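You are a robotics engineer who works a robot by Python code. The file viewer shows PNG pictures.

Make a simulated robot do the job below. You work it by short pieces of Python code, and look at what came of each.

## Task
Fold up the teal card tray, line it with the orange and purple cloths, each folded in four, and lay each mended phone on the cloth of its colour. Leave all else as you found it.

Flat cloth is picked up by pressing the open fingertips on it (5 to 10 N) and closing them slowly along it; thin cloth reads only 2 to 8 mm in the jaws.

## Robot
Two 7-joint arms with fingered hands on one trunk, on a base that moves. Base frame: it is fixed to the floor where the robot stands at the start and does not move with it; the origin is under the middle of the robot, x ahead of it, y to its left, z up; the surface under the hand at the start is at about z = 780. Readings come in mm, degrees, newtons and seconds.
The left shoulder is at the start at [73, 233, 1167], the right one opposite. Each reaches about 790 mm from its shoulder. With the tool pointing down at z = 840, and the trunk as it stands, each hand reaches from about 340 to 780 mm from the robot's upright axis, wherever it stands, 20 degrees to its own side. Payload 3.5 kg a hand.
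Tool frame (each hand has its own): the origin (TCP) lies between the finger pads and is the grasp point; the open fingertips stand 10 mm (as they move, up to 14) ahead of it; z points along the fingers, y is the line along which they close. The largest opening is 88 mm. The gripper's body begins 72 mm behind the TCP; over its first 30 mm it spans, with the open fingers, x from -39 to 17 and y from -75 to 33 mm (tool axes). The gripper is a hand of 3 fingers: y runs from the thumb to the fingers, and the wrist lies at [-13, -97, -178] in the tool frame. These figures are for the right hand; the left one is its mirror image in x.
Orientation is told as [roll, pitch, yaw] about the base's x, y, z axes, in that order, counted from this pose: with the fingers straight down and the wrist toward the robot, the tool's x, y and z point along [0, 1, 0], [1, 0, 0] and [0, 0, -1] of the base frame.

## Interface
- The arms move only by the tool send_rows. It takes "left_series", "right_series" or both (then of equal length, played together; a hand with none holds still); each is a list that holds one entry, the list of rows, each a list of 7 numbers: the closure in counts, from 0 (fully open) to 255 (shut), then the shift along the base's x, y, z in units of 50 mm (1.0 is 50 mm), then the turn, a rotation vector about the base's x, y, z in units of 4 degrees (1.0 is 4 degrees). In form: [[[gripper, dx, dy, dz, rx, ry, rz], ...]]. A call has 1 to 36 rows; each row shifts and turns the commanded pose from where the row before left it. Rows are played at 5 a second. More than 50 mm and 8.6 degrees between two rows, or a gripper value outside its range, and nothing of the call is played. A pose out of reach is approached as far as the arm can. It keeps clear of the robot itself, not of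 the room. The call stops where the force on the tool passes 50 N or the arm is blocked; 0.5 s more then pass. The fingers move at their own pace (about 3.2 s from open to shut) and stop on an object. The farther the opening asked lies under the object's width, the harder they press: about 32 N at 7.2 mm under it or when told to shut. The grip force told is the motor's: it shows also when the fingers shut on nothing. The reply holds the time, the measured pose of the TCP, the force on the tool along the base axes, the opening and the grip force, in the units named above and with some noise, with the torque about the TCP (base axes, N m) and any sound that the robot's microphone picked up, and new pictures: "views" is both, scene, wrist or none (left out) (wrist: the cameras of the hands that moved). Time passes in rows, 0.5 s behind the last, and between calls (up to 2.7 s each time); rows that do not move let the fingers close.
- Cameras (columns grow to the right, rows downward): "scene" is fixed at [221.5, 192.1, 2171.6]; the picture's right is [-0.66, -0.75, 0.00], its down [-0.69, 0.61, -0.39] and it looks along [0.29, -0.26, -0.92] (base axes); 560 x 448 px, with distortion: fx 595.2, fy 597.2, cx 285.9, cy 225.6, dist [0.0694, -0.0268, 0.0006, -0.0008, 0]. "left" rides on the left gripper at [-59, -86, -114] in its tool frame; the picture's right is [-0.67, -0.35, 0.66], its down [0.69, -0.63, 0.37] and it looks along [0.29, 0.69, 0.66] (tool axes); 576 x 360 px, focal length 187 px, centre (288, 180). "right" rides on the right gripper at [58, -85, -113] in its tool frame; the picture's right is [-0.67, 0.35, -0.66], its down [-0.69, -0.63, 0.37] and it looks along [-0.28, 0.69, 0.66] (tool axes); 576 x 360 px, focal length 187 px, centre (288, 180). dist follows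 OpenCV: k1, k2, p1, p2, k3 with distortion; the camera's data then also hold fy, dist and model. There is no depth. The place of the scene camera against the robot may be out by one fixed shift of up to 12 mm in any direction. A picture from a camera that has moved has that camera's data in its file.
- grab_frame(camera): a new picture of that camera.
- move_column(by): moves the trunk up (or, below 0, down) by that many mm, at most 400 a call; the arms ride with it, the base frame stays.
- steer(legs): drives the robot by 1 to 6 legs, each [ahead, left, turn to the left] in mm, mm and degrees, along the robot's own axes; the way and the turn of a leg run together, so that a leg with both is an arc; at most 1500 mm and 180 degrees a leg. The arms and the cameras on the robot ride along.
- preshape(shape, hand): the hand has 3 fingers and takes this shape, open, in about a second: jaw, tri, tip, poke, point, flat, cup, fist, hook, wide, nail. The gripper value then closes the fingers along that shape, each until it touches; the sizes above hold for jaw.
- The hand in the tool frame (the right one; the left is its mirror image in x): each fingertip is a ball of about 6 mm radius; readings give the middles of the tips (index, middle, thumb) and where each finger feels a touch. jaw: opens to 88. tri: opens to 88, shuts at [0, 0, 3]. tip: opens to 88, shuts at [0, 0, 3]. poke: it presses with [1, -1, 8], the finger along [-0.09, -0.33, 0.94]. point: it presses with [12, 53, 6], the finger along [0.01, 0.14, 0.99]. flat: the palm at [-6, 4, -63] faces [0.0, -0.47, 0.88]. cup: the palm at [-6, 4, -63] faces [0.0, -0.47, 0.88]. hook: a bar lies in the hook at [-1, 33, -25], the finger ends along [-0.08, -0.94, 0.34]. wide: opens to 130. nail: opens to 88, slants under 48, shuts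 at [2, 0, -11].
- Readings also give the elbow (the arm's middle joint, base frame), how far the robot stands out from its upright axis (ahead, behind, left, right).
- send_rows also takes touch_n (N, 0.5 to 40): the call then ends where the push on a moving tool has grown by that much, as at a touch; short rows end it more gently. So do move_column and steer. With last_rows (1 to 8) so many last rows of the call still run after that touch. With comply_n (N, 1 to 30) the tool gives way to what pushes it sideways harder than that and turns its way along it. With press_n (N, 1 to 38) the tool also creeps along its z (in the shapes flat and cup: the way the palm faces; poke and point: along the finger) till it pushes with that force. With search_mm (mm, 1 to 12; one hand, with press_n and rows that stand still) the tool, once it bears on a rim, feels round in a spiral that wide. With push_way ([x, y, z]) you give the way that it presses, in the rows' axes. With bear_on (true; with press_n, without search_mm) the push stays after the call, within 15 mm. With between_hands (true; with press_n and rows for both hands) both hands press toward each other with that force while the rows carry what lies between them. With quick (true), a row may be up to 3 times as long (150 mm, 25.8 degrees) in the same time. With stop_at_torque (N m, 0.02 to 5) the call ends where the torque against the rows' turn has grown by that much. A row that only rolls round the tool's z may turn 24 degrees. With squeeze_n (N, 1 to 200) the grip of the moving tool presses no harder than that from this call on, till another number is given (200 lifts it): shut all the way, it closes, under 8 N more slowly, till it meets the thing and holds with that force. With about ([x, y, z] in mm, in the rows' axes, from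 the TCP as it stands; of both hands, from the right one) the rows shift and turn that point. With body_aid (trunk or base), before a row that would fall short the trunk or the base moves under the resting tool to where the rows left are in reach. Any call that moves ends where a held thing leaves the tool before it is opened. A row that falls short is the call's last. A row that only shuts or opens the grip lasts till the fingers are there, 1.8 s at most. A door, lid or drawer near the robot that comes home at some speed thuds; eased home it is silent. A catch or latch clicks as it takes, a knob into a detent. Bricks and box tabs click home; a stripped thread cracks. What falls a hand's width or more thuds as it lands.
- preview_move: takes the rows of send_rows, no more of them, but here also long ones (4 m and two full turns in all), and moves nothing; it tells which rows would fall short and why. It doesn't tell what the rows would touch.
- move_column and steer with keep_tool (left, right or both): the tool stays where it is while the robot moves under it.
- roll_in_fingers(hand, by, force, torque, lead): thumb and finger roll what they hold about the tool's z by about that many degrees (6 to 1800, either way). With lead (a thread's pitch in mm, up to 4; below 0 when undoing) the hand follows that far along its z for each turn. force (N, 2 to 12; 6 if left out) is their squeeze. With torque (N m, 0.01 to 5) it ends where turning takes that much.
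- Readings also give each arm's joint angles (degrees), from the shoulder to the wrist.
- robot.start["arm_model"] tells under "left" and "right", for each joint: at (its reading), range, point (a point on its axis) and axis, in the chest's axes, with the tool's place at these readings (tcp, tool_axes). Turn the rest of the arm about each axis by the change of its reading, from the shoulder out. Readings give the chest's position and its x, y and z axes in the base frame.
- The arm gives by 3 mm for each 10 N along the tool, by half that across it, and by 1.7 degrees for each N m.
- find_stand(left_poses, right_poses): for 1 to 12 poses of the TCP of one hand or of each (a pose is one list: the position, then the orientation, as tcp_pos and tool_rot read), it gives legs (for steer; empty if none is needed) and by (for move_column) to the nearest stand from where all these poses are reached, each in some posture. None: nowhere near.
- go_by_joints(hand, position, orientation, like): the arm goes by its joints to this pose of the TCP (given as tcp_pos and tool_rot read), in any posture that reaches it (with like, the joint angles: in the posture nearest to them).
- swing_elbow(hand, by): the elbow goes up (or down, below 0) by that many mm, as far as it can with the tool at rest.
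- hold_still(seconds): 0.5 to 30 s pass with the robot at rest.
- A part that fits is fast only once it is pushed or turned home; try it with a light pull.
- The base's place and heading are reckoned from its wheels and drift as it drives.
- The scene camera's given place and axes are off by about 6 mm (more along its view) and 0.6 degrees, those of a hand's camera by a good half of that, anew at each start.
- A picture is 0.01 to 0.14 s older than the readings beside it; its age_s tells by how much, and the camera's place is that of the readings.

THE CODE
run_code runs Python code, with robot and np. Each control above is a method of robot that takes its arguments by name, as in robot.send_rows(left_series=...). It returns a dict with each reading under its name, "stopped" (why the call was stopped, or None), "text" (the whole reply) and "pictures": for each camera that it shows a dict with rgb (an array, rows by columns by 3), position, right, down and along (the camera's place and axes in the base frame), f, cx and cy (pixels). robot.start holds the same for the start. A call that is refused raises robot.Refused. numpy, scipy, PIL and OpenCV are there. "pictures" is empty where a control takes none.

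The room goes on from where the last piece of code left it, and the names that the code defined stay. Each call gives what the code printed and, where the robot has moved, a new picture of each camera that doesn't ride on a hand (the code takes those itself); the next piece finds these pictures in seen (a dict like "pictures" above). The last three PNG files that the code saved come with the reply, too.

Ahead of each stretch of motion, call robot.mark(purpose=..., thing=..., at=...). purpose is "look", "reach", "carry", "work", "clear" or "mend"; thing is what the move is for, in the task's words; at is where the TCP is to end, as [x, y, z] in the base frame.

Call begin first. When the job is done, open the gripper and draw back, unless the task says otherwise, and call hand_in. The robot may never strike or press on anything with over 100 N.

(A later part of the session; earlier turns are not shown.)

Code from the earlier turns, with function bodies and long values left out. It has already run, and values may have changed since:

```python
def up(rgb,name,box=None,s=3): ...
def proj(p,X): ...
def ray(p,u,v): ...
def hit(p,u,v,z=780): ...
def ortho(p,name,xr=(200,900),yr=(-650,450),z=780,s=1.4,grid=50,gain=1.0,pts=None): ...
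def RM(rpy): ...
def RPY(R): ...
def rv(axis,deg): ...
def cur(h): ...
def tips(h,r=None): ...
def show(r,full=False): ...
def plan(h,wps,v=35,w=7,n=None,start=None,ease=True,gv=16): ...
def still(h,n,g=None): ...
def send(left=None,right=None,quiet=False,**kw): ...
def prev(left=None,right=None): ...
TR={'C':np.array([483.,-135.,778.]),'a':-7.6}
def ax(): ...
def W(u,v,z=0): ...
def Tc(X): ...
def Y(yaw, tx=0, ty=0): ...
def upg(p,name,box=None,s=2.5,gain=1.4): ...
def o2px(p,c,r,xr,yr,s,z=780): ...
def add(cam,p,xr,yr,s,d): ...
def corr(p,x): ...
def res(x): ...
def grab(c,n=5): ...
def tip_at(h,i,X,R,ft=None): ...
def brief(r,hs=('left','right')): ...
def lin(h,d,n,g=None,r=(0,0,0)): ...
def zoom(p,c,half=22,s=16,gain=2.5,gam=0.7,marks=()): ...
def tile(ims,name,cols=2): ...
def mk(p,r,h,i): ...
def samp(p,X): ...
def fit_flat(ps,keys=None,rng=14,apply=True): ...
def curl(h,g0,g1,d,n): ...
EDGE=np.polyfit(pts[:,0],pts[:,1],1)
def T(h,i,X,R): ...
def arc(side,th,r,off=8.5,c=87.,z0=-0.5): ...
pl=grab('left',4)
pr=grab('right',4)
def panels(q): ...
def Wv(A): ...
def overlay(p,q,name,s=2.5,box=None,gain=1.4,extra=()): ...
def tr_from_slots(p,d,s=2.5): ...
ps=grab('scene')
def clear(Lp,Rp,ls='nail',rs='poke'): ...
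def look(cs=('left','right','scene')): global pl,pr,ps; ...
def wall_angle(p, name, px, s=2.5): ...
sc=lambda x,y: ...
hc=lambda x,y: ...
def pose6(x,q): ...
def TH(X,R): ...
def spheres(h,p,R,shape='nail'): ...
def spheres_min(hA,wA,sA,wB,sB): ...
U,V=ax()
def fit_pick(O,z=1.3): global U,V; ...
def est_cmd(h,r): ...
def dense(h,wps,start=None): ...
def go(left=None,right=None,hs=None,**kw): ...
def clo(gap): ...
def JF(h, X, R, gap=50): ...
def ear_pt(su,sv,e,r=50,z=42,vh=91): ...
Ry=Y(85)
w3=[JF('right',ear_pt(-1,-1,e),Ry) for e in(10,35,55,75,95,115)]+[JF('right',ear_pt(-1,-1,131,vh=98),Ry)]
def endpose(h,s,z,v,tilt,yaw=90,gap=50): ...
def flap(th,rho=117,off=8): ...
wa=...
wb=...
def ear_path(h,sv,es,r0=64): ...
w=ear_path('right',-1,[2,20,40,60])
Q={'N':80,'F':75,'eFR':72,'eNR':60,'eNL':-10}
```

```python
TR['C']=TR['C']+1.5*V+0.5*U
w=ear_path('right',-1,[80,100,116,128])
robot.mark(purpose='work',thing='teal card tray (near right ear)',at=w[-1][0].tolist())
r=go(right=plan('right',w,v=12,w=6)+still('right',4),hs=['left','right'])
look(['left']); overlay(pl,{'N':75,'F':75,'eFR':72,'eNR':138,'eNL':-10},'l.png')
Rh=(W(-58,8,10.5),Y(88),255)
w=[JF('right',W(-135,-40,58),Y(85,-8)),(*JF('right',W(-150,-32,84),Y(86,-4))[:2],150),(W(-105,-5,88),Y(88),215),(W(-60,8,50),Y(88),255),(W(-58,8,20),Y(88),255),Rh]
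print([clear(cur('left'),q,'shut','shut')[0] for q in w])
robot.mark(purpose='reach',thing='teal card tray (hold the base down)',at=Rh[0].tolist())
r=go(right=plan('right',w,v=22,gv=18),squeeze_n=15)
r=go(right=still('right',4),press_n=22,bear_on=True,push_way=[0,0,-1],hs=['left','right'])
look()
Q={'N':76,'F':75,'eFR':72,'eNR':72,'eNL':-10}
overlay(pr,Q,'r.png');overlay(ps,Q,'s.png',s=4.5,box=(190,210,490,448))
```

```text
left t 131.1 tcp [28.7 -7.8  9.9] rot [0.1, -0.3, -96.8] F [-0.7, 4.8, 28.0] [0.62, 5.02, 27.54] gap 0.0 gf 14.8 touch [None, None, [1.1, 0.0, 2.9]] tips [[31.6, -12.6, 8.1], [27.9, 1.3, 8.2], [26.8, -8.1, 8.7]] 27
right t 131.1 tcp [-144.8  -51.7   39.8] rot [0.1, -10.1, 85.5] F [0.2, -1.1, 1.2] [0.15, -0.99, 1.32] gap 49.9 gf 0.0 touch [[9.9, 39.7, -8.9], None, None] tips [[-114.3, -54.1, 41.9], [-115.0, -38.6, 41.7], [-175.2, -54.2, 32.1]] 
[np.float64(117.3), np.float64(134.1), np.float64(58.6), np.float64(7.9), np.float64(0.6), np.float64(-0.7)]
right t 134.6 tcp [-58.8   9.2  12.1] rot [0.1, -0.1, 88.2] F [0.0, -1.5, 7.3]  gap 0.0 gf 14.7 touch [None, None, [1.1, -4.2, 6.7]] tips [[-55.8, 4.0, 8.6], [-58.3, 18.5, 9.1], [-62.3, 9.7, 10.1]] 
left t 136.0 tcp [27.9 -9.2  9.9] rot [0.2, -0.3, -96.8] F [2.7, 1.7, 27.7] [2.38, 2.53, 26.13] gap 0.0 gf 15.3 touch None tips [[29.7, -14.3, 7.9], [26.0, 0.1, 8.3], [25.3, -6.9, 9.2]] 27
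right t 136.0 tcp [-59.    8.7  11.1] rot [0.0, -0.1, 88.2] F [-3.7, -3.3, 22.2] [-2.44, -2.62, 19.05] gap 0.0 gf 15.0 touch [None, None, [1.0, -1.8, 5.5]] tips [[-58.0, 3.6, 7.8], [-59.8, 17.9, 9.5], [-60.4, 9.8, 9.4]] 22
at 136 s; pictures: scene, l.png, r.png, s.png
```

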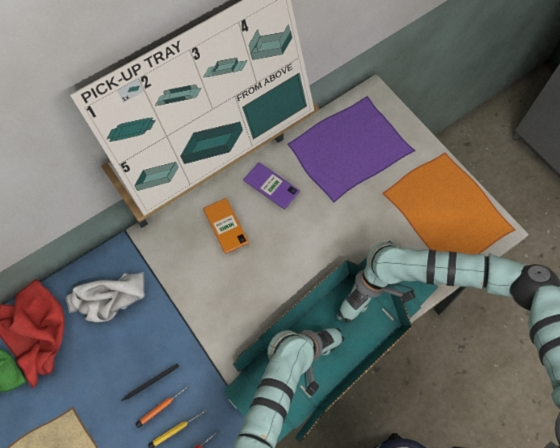

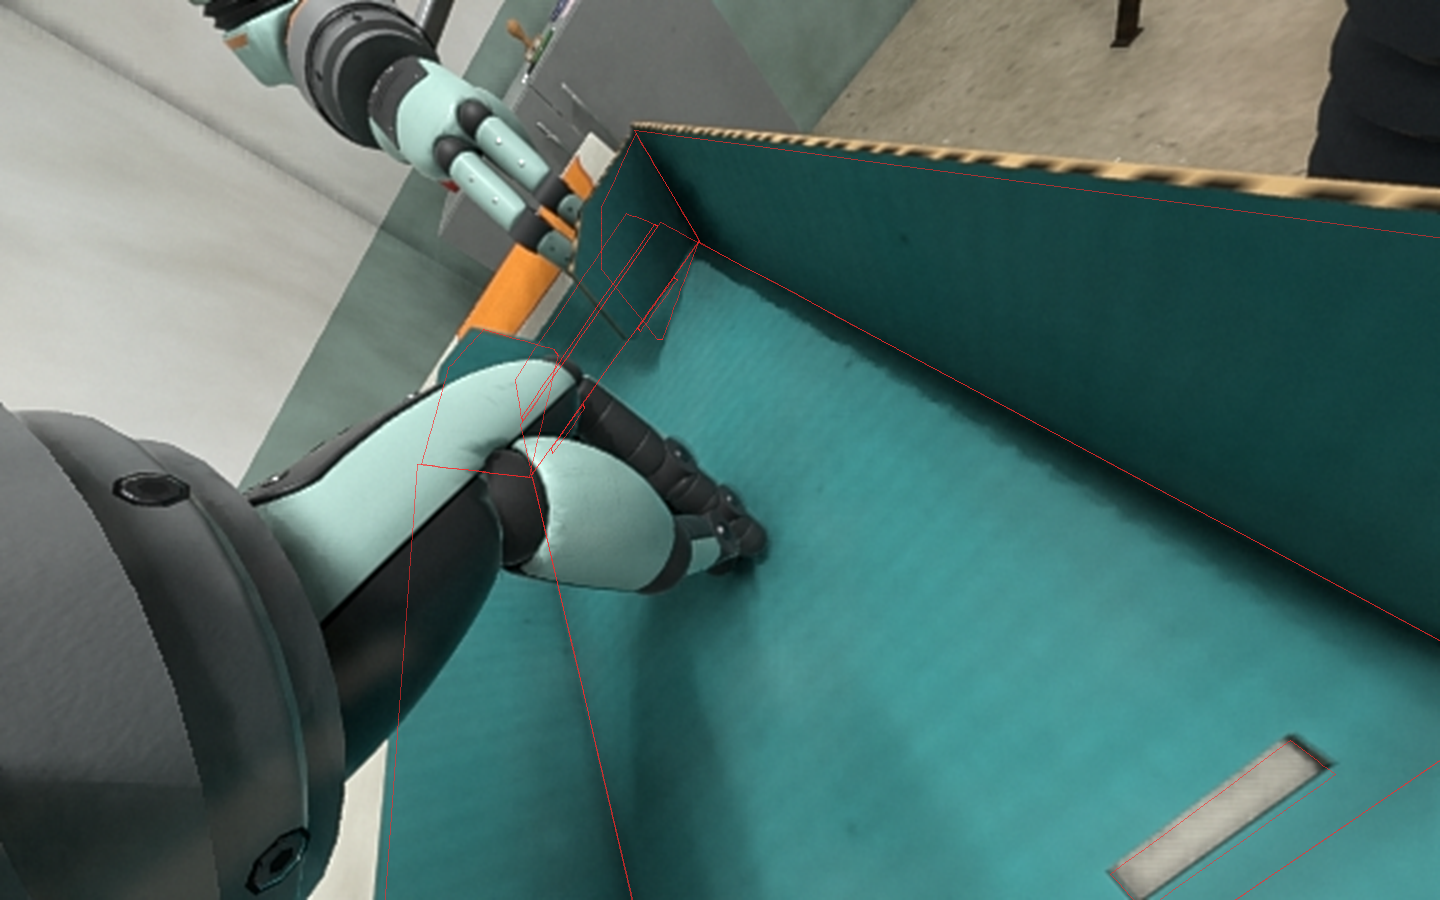

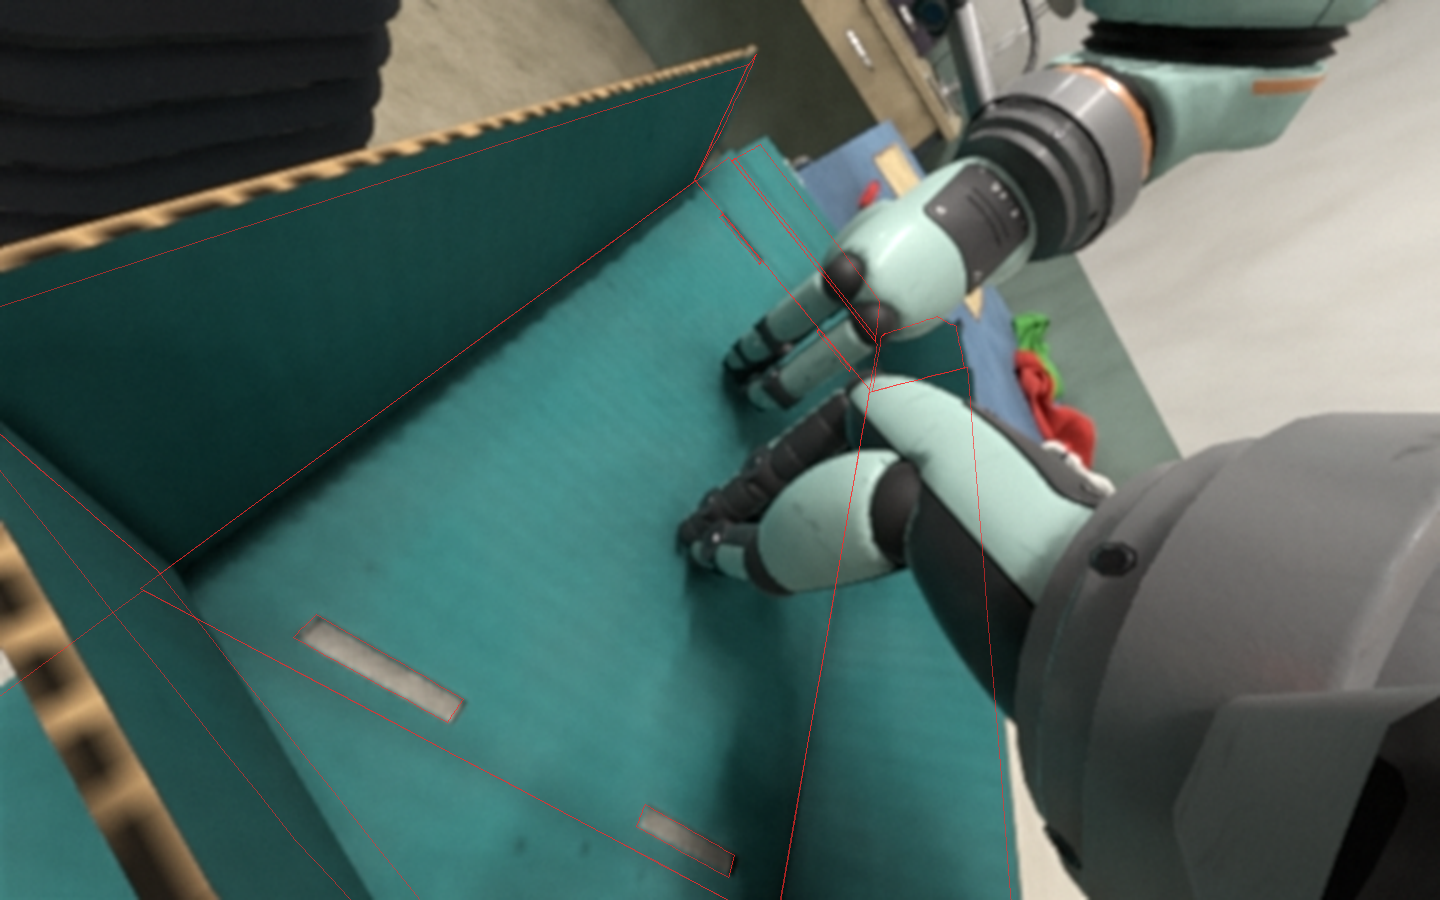

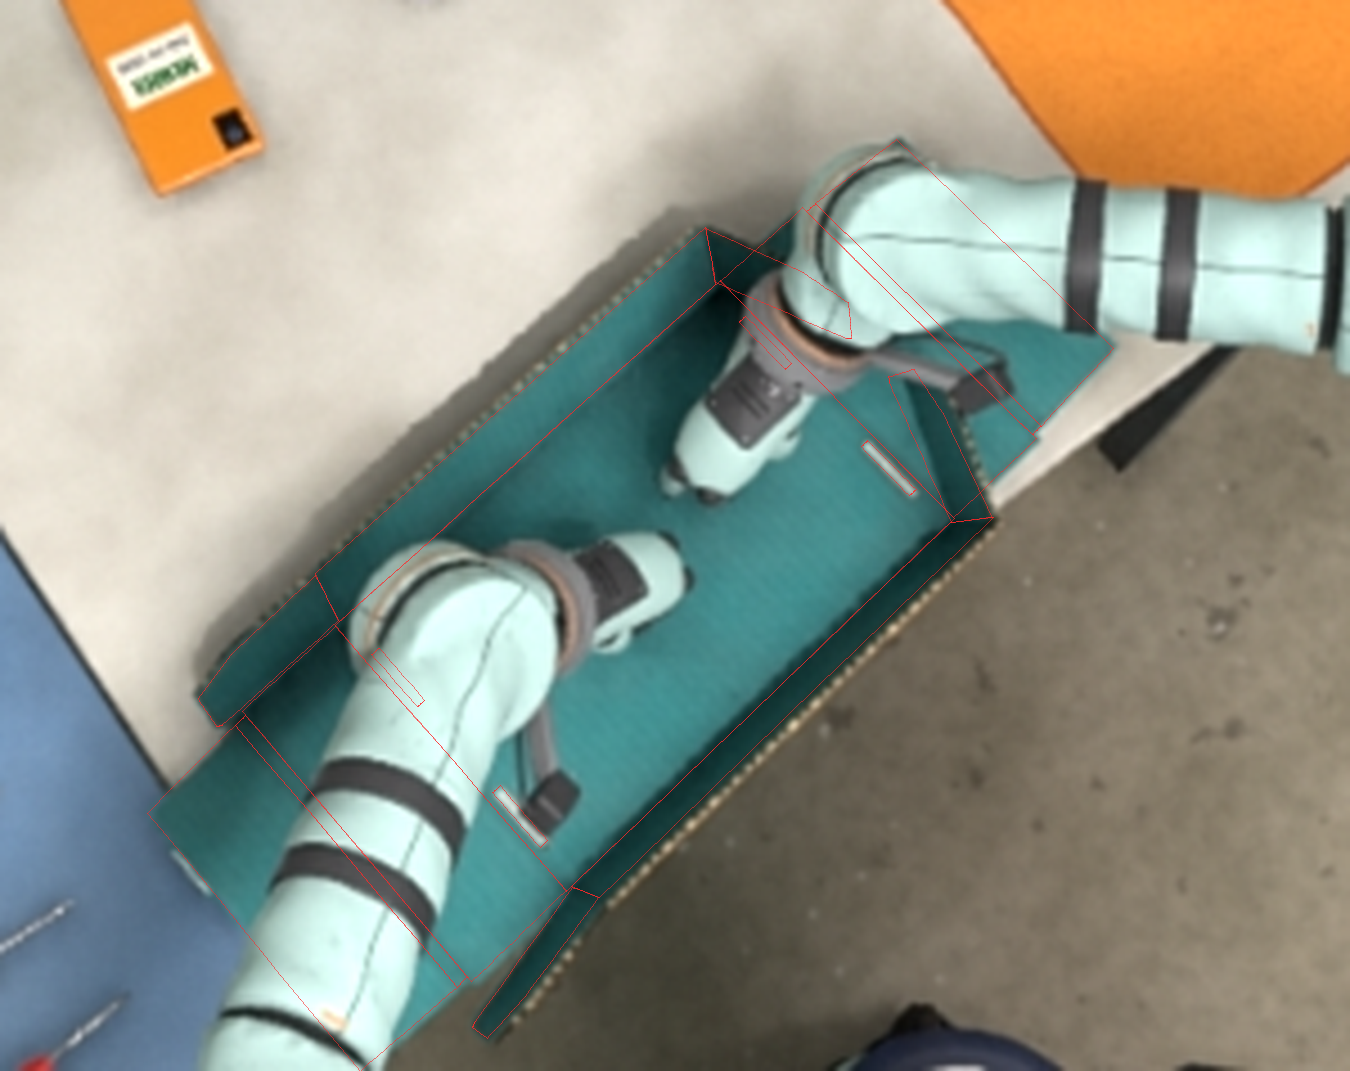

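```python
def ear_path(h,sv,es,r0=64,roll=22,yaw0=85,yaw1=85,tilt=-10):
    su=-1 if h=='right' else 1; out=[]
    for e in es:
        k=np.clip((e-20)/80,0,1)
        R=Y(-su*(yaw0+(yaw1-yaw0)*k),tilt,-su*sv*roll*(1-k))
        t=np.radians(e); off=8.5+7*abs(np.cos(t)); r=r0-12*np.clip((e-60)/70,0,1); vh=95+5*k; z=30+12*np.clip(e/100,0,1)
        out.append(JF(h,W(su*(135.3+r*np.cos(t)+off*np.sin(t)),sv*(vh-r*np.sin(t)+off*np.cos(t)),z),R))
    return out
for roll,y0,y1 in[(15,85,85),(8,80,80),(5,70,75)]:
    wf=ear_path('left',1,[-10,20,40,60,80,100,116,131],roll=roll,yaw0=y0,yaw1=y1)
    wa=[(W(45,0,75),Y(-88),230),(W(190,105,88),Y(-85,-5),120)]
    print(roll,y0); _=prev(plan('left',wa+wf,v=45,w=8,ease=False,gv=100))
wn=ear_path('left',-1,[-22,2,20,40,60,80,100,116,131])
_=prev(plan('left',[(W(45,0,75),Y(-88),230),(W(200,-120,88),Y(-85,-5),120)]+wn,v=45,w=8,ease=False,gv=100))
```

```text
15 85
left hand would fall short: row 9 (row 9: the arm is stretched; short by 22.0 mm and 6.0 degrees; another posture of the arm reaches the last pose; with body_aid the robot looks for a place from which the rows are in reach)
left fingertips at the last pose, as now bent (base frame): [[406.0, 45.0, 816.0], [421.0, 46.0, 816.0], [413.0, 43.0, 818.0]]
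8 80
every row is in reach
left fingertips at the last pose, as now bent (base frame): [[403.0, 45.0, 816.0], [418.0, 46.0, 816.0], [410.0, 43.0, 818.0]]
5 70
every row is in reach
left fingertips at the last pose, as now bent (base frame): [[401.0, 43.0, 816.0], [415.0, 46.0, 816.0], [408.0, 43.0, 818.0]]
every row is in reach
left fingertips at the last pose, as now bent (base frame): [[301.0, 45.0, 817.0], [316.0, 45.0, 817.0], [308.0, 43.0, 818.0]]
at 136 s; pictures: scene
```

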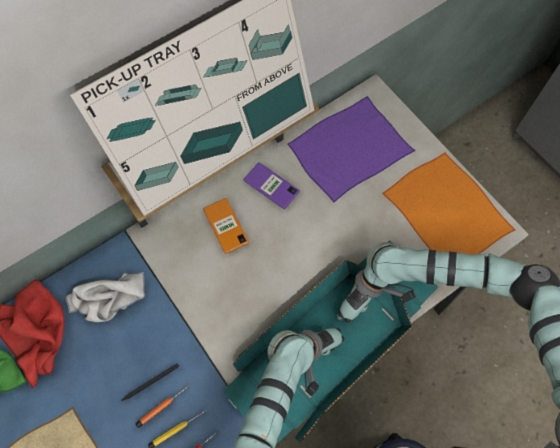

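```python
wf=ear_path('left',1,[-14,2,20,45,65,85,103,118,131],r0=66,roll=8,yaw0=80,yaw1=80)
wa=[(W(36,-4,45),Y(-95),240),(W(110,50,92),Y(-88,-3),180),(W(215,125,82),Y(-82,-8,-5),120)]
robot.mark(purpose='reach',thing='teal card tray (far left ear)',at=wf[0][0].tolist())
r=go(plan('left',wa+wf[:1],v=30,gv=18))
robot.mark(purpose='work',thing='teal card tray (far left ear)',at=wf[-1][0].tolist())
r=go(plan('left',wf[1:4],v=14),hs=['left','right'])
look(['left','right'])
Q={'N':72,'F':78,'eFR':72,'eNR':67,'eNL':-10,'eFL':48}
overlay(pl,Q,'l.png');overlay(pr,Q,'r.png')
```

```text
left t 139.4 tcp [228.1 117.8  25.4] rot [-8.0, -9.8, -79.6] F [1.0, 3.9, 2.7]  gap 48.6 gf 0.1 touch None tips [[196.4, 117.5, 27.8], [199.4, 131.7, 26.2], [258.7, 114.2, 18.3]] 
left t 142.3 tcp [223.1  50.9  30.7] rot [-5.9, -9.7, -79.5] F [3.3, 3.7, 0.6]  gap 49.9 gf 0.1 touch [[-10.8, 39.1, -16.5], None, None] tips [[192.7, 50.3, 31.8], [194.6, 64.9, 31.7], [253.9, 46.0, 23.7]] 
right t 142.3 tcp [-57.2  11.3  10.3] rot [-0.1, -0.2, 88.2] F [-0.1, -2.6, 22.1]  gap 0.0 gf 15.2 touch None tips [[-59.0, 6.5, 8.3], [-57.2, 20.3, 8.1], [-53.9, 12.2, 10.4]] 22
at 142 s; pictures: scene, l.png, r.png
```

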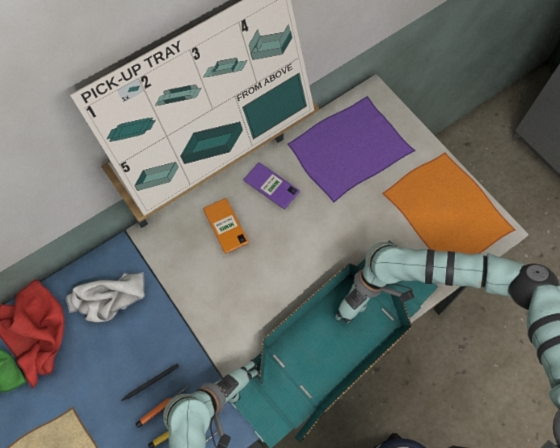

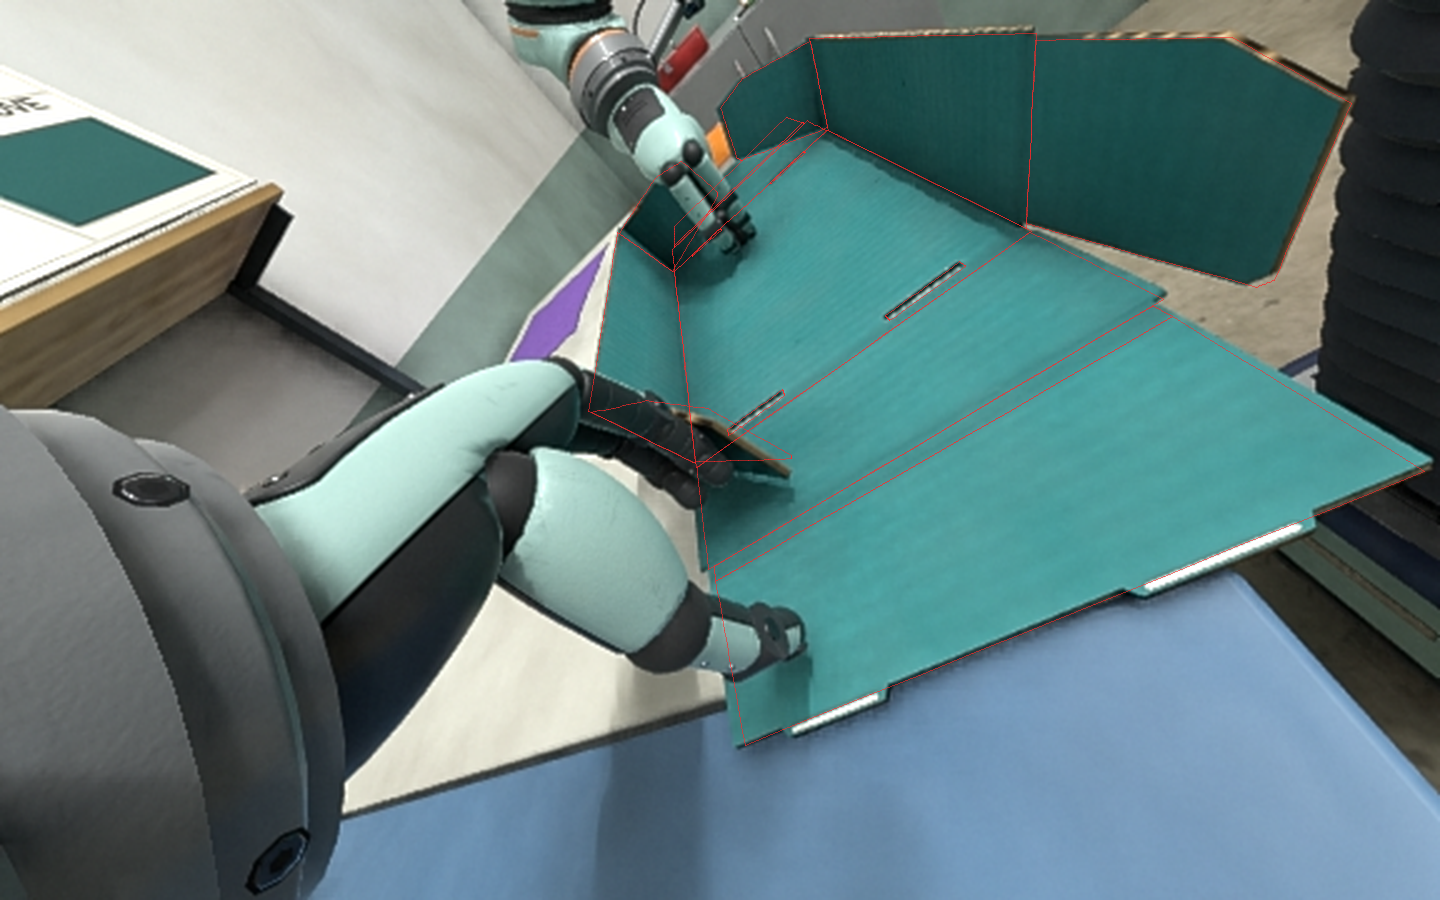

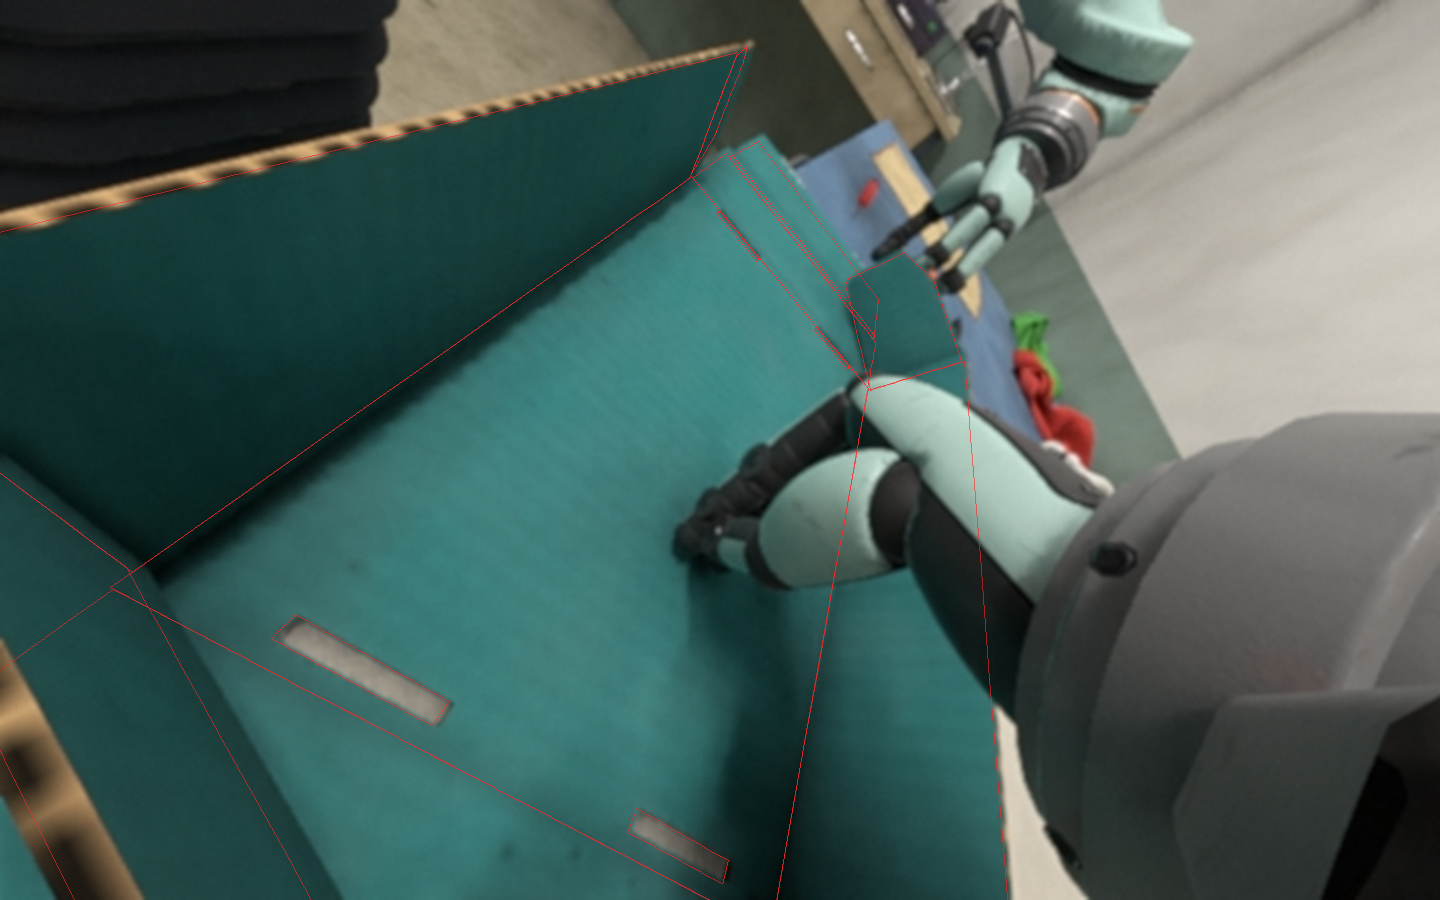

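```python
robot.mark(purpose='work',thing='teal card tray (far left ear)',at=wf[-1][0].tolist())
r=go(plan('left',wf[4:],v=13)+still('left',4))
wn=ear_path('left',-1,[-26,0,20,45,65,85,103,118,131],r0=64)
wa=[JF('left',W(135,42,56),Y(-82,-9)),JF('left',W(175,25,82),Y(-84,-6)),JF('left',W(190,-95,88),Y(-85,-8,12)),JF('left',W(188,-146,66),Y(-85,-10,22))]
robot.mark(purpose='reach',thing='teal card tray (near left ear)',at=wn[0][0].tolist())
r=go(plan('left',wa+wn[:1],v=28))
robot.mark(purpose='work',thing='teal card tray (near left ear)',at=wn[-1][0].tolist())
r=go(plan('left',wn[1:4],v=14),hs=['left','right'])
look(['left','right'])
Q={'N':76,'F':74,'eFR':72,'eNR':67,'eNL':48,'eFL':70}
overlay(pl,Q,'l.png');overlay(pr,Q,'r.png')
```

```text
cmd off by [-1.7  1.6  3. ]
left t 145.6 tcp [141.8  41.6  37.6] rot [-0.2, -9.8, -79.6] F [-1.4, 2.7, -0.4] [-1.36, 2.82, -0.49] gap 51.1 gf 0.1 touch [None, [13.2, 47.2, -5.2], None] tips [[110.6, 41.3, 39.6], [111.3, 56.6, 40.4], [172.6, 36.9, 30.6]] 
left t 148.7 tcp [ 217.7 -141.8   27.2] rot [22.0, -10.4, -84.5] F [1.1, -0.6, 0.2]  gap 51.1 gf 0.1 touch None tips [[186.4, -143.1, 27.6], [188.2, -130.0, 33.5], [248.1, -143.7, 19.8]] 
left t 150.8 tcp [220.8 -65.6  33.4] rot [15.4, -10.1, -84.5] F [-0.9, 1.4, -0.4]  gap 50.2 gf 0.0 touch [None, [13.1, 49.3, -16.4], None] tips [[189.6, -67.5, 34.1], [191.5, -54.3, 37.3], [251.2, -67.8, 26.1]] 
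right t 150.8 tcp [-55.7  11.3   9.8] rot [-0.1, -0.3, 88.1] F [1.2, 1.2, 21.8]  gap 0.0 gf 14.8 touch None tips [[-58.6, 6.9, 8.6], [-54.7, 20.5, 8.5], [-51.9, 13.9, 10.1]] 22
at 151 s; pictures: scene, l.png, r.png
```

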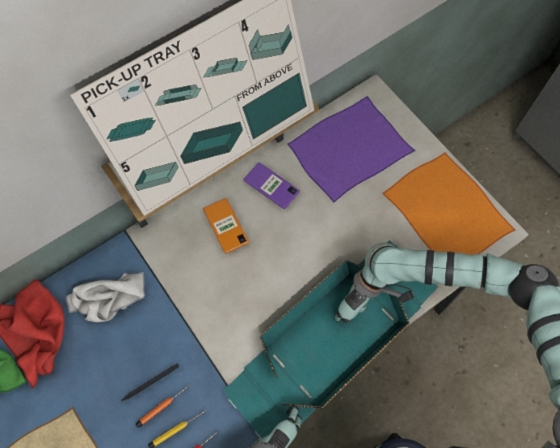

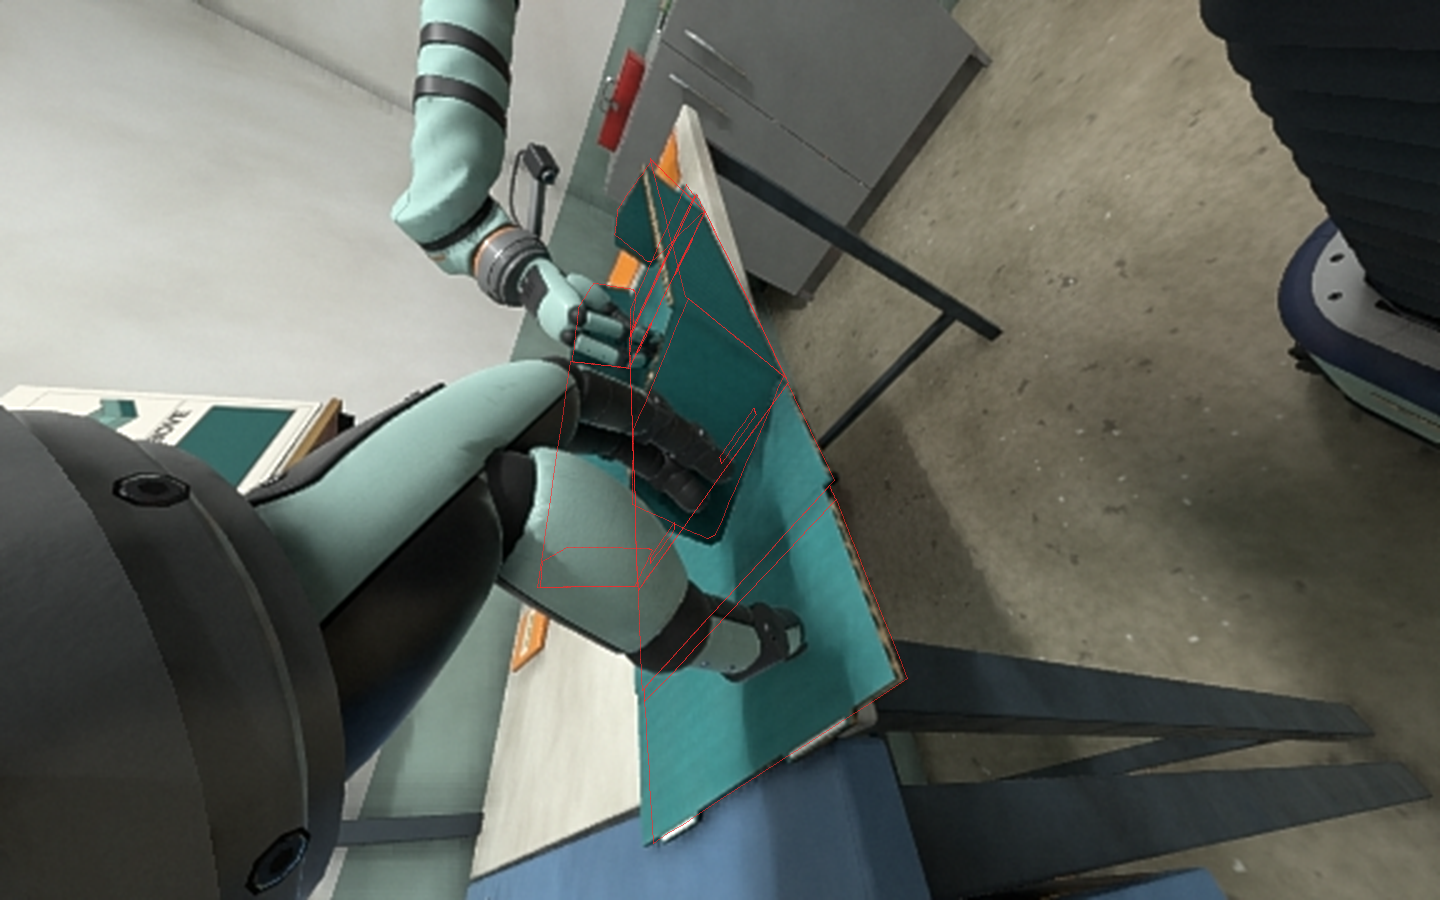

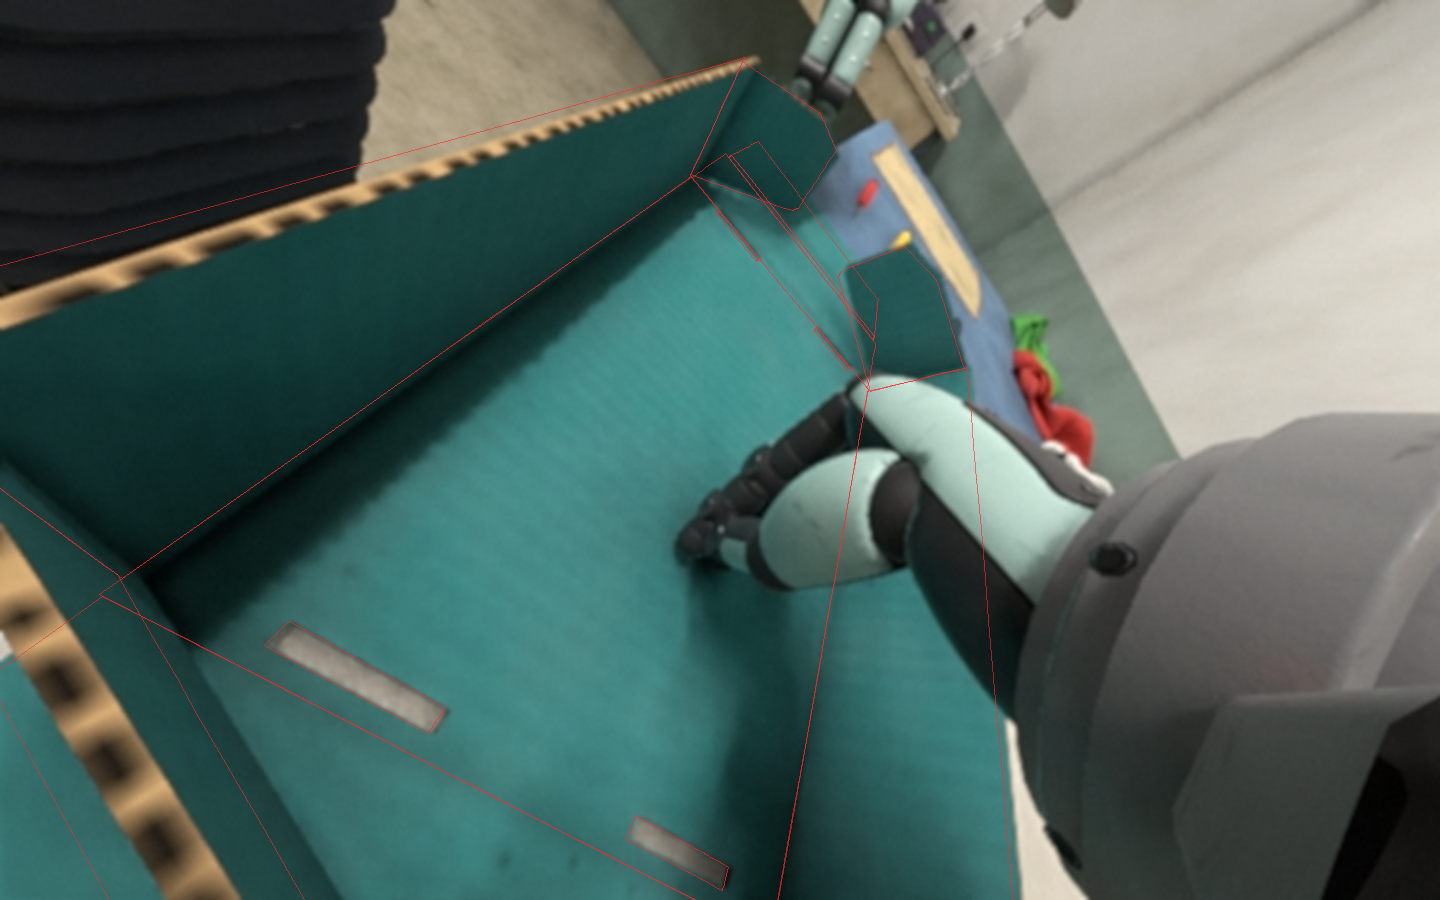

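```python
robot.mark(purpose='work',thing='teal card tray (near left ear)',at=wn[-1][0].tolist())
r=go(plan('left',wn[4:],v=13)+still('left',4),hs=['left','right'])
wa=[JF('left',W(138,-42,56),Y(-85,-9)),JF('left',W(195,-55,78),Y(-76,-20)),endpose('left',-130,55,-92,-42,58),endpose('left',-135,5,-100,-58,47),endpose('left',-126,-17,-88,-60,45),endpose('left',-113,-15,-69,-60,45)]
wb=[endpose('left',*flap(th,115),v,tl,yw) for th,v,tl,yw in[(10,-67,-60,48),(25,-62,-58,57),(45,-48,-53,72),(65,-28,-52,85),(84,-12,-52,90)]]
for w in wa+wb: print(Tc(w[0]),'thumb',Tc(w[0]+w[1]@[0,-31,4]),'wrist',Tc(w[0]+w[1]@[13,-97,-178]),'cam',Tc(w[0]+w[1]@[-58,-85,-113]))
_=prev(plan('left',wa+wb,v=45,w=8.3,ease=False))
print([Tc([np.polyval(EDGE,y)+1.6,y,779]) for y in(140,300)])
```

```text
left t 153.5 tcp [142.3 -56.3  40.6] rot [0.1, -10.0, -84.4] F [2.2, 3.4, 1.0] [1.83, 3.89, 0.71] gap 49.9 gf 0.1 touch [[-9.4, 37.1, 3.6], None, None] tips [[111.3, -58.6, 42.9], [112.0, -45.2, 43.1], [172.7, -59.0, 33.3]] 
right t 153.5 tcp [-55.8  11.3   9.8] rot [-0.1, -0.3, 88.1] F [0.9, 1.7, 22.1] [0.87, 1.76, 22.02] gap 0.0 gf 15.2 touch None tips [[-58.7, 6.9, 8.6], [-54.8, 20.5, 8.5], [-52.0, 13.9, 10.1]] 22
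[169.  -46.7  55.1] thumb [198.8 -49.3  46.3] wrist [293.3 -44.5 215.7] cam [ 265.1 -113.4  153.4]
[224.1 -64.3  71.2] thumb [251.  -71.   56.8] wrist [374.8 -88.5 205.2] cam [ 325.1 -149.3  148.3]
[ 289.2 -107.3   37.2] thumb [ 306.5 -118.1   13.5] wrist [ 458.3 -197.6  104.6] cam [ 376.2 -230.1   64.3]
[ 286.6 -115.   -19.2] thumb [ 296.2 -123.9  -47.6] wrist [ 443.5 -243.5   -7.1] cam [ 350.1 -253.5  -31.4]
[ 276.5 -102.8  -41.8] thumb [ 285.  -111.3  -70.7] wrist [ 429.  -236.9  -36.9] cam [ 334.7 -243.1  -59. ]
[263.5 -83.8 -39.8] thumb [272.  -92.3 -68.7] wrist [ 416.  -217.9  -34.9] cam [ 321.7 -224.1  -57. ]
[265.9 -81.2 -13.3] thumb [274.8 -89.2 -42.1] wrist [ 425.2 -207.1   -8.3] cam [ 331.4 -218.2  -30.4]
[261.6 -74.5  16.7] thumb [272.6 -81.6 -11.7] wrist [ 438.4 -173.8   28.7] cam [ 348.2 -199.8    4.5]
[245.6 -56.7  52.8] thumb [260.3 -61.4  25.6] wrist [ 440.4 -106.3   82.5] cam [ 362.2 -155.5   52.9]
[216.3 -31.9  78.4] thumb [232.2 -33.3  51.5] wrist [416.7 -36.4 111.5] cam [ 352.1 -102.    81. ]
[180.7 -14.   91.1] thumb [196.6 -14.   64.2] wrist [380.7  -1.  124.2] cam [322.1 -72.   93.7]
every row is in reach
left fingertips at the last pose, as now bent (base frame): [[346.0, 60.0, 895.0], [360.0, 61.0, 895.0], [350.0, 100.0, 846.0]]
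[array([238.8, -52.7,  -2. ]), array([398.7, -35.8,  -2. ])]
at 154 s; pictures: scene
```

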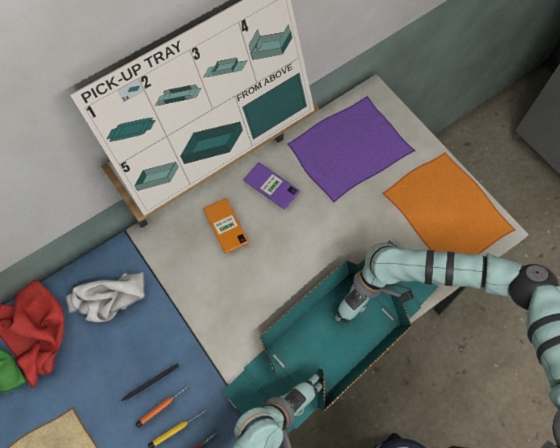

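```python
wa[-1]=endpose('left',-113,-17,-70,-60,45)
robot.mark(purpose='reach',thing='teal card tray (left end wall)',at=wa[-1][0].tolist())
r=go(plan('left',wa,v=28,w=7),hs=['left','right'])
look()
Q={'N':72,'F':74,'eFR':72,'eNR':67,'eNL':68,'eFL':66}
overlay(pl,Q,'l.png');overlay(pr,Q,'r.png');overlay(ps,Q,'s.png',s=4.5,box=(190,210,490,448))
```

```text
left t 156.8 tcp [263.  -84.  -42.2] rot [0.2, -60.2, -44.7] F [-0.3, 2.6, 1.1]  gap 49.2 gf 0.0 touch [None, [12.1, 49.0, -14.7], None] tips [[246.7, -75.0, -17.2], [256.2, -64.3, -17.4], [272.9, -93.8, -70.3]] 
right t 156.8 tcp [-56.4  12.4   9.8] rot [-0.2, -0.3, 88.1] F [4.6, 0.7, 21.0]  gap 0.0 gf 15.0 touch None tips [[-59.2, 8.0, 8.6], [-55.3, 21.6, 8.5], [-52.6, 15.0, 10.1]] 22
at 157 s; pictures: scene, l.png, r.png, s.png
```

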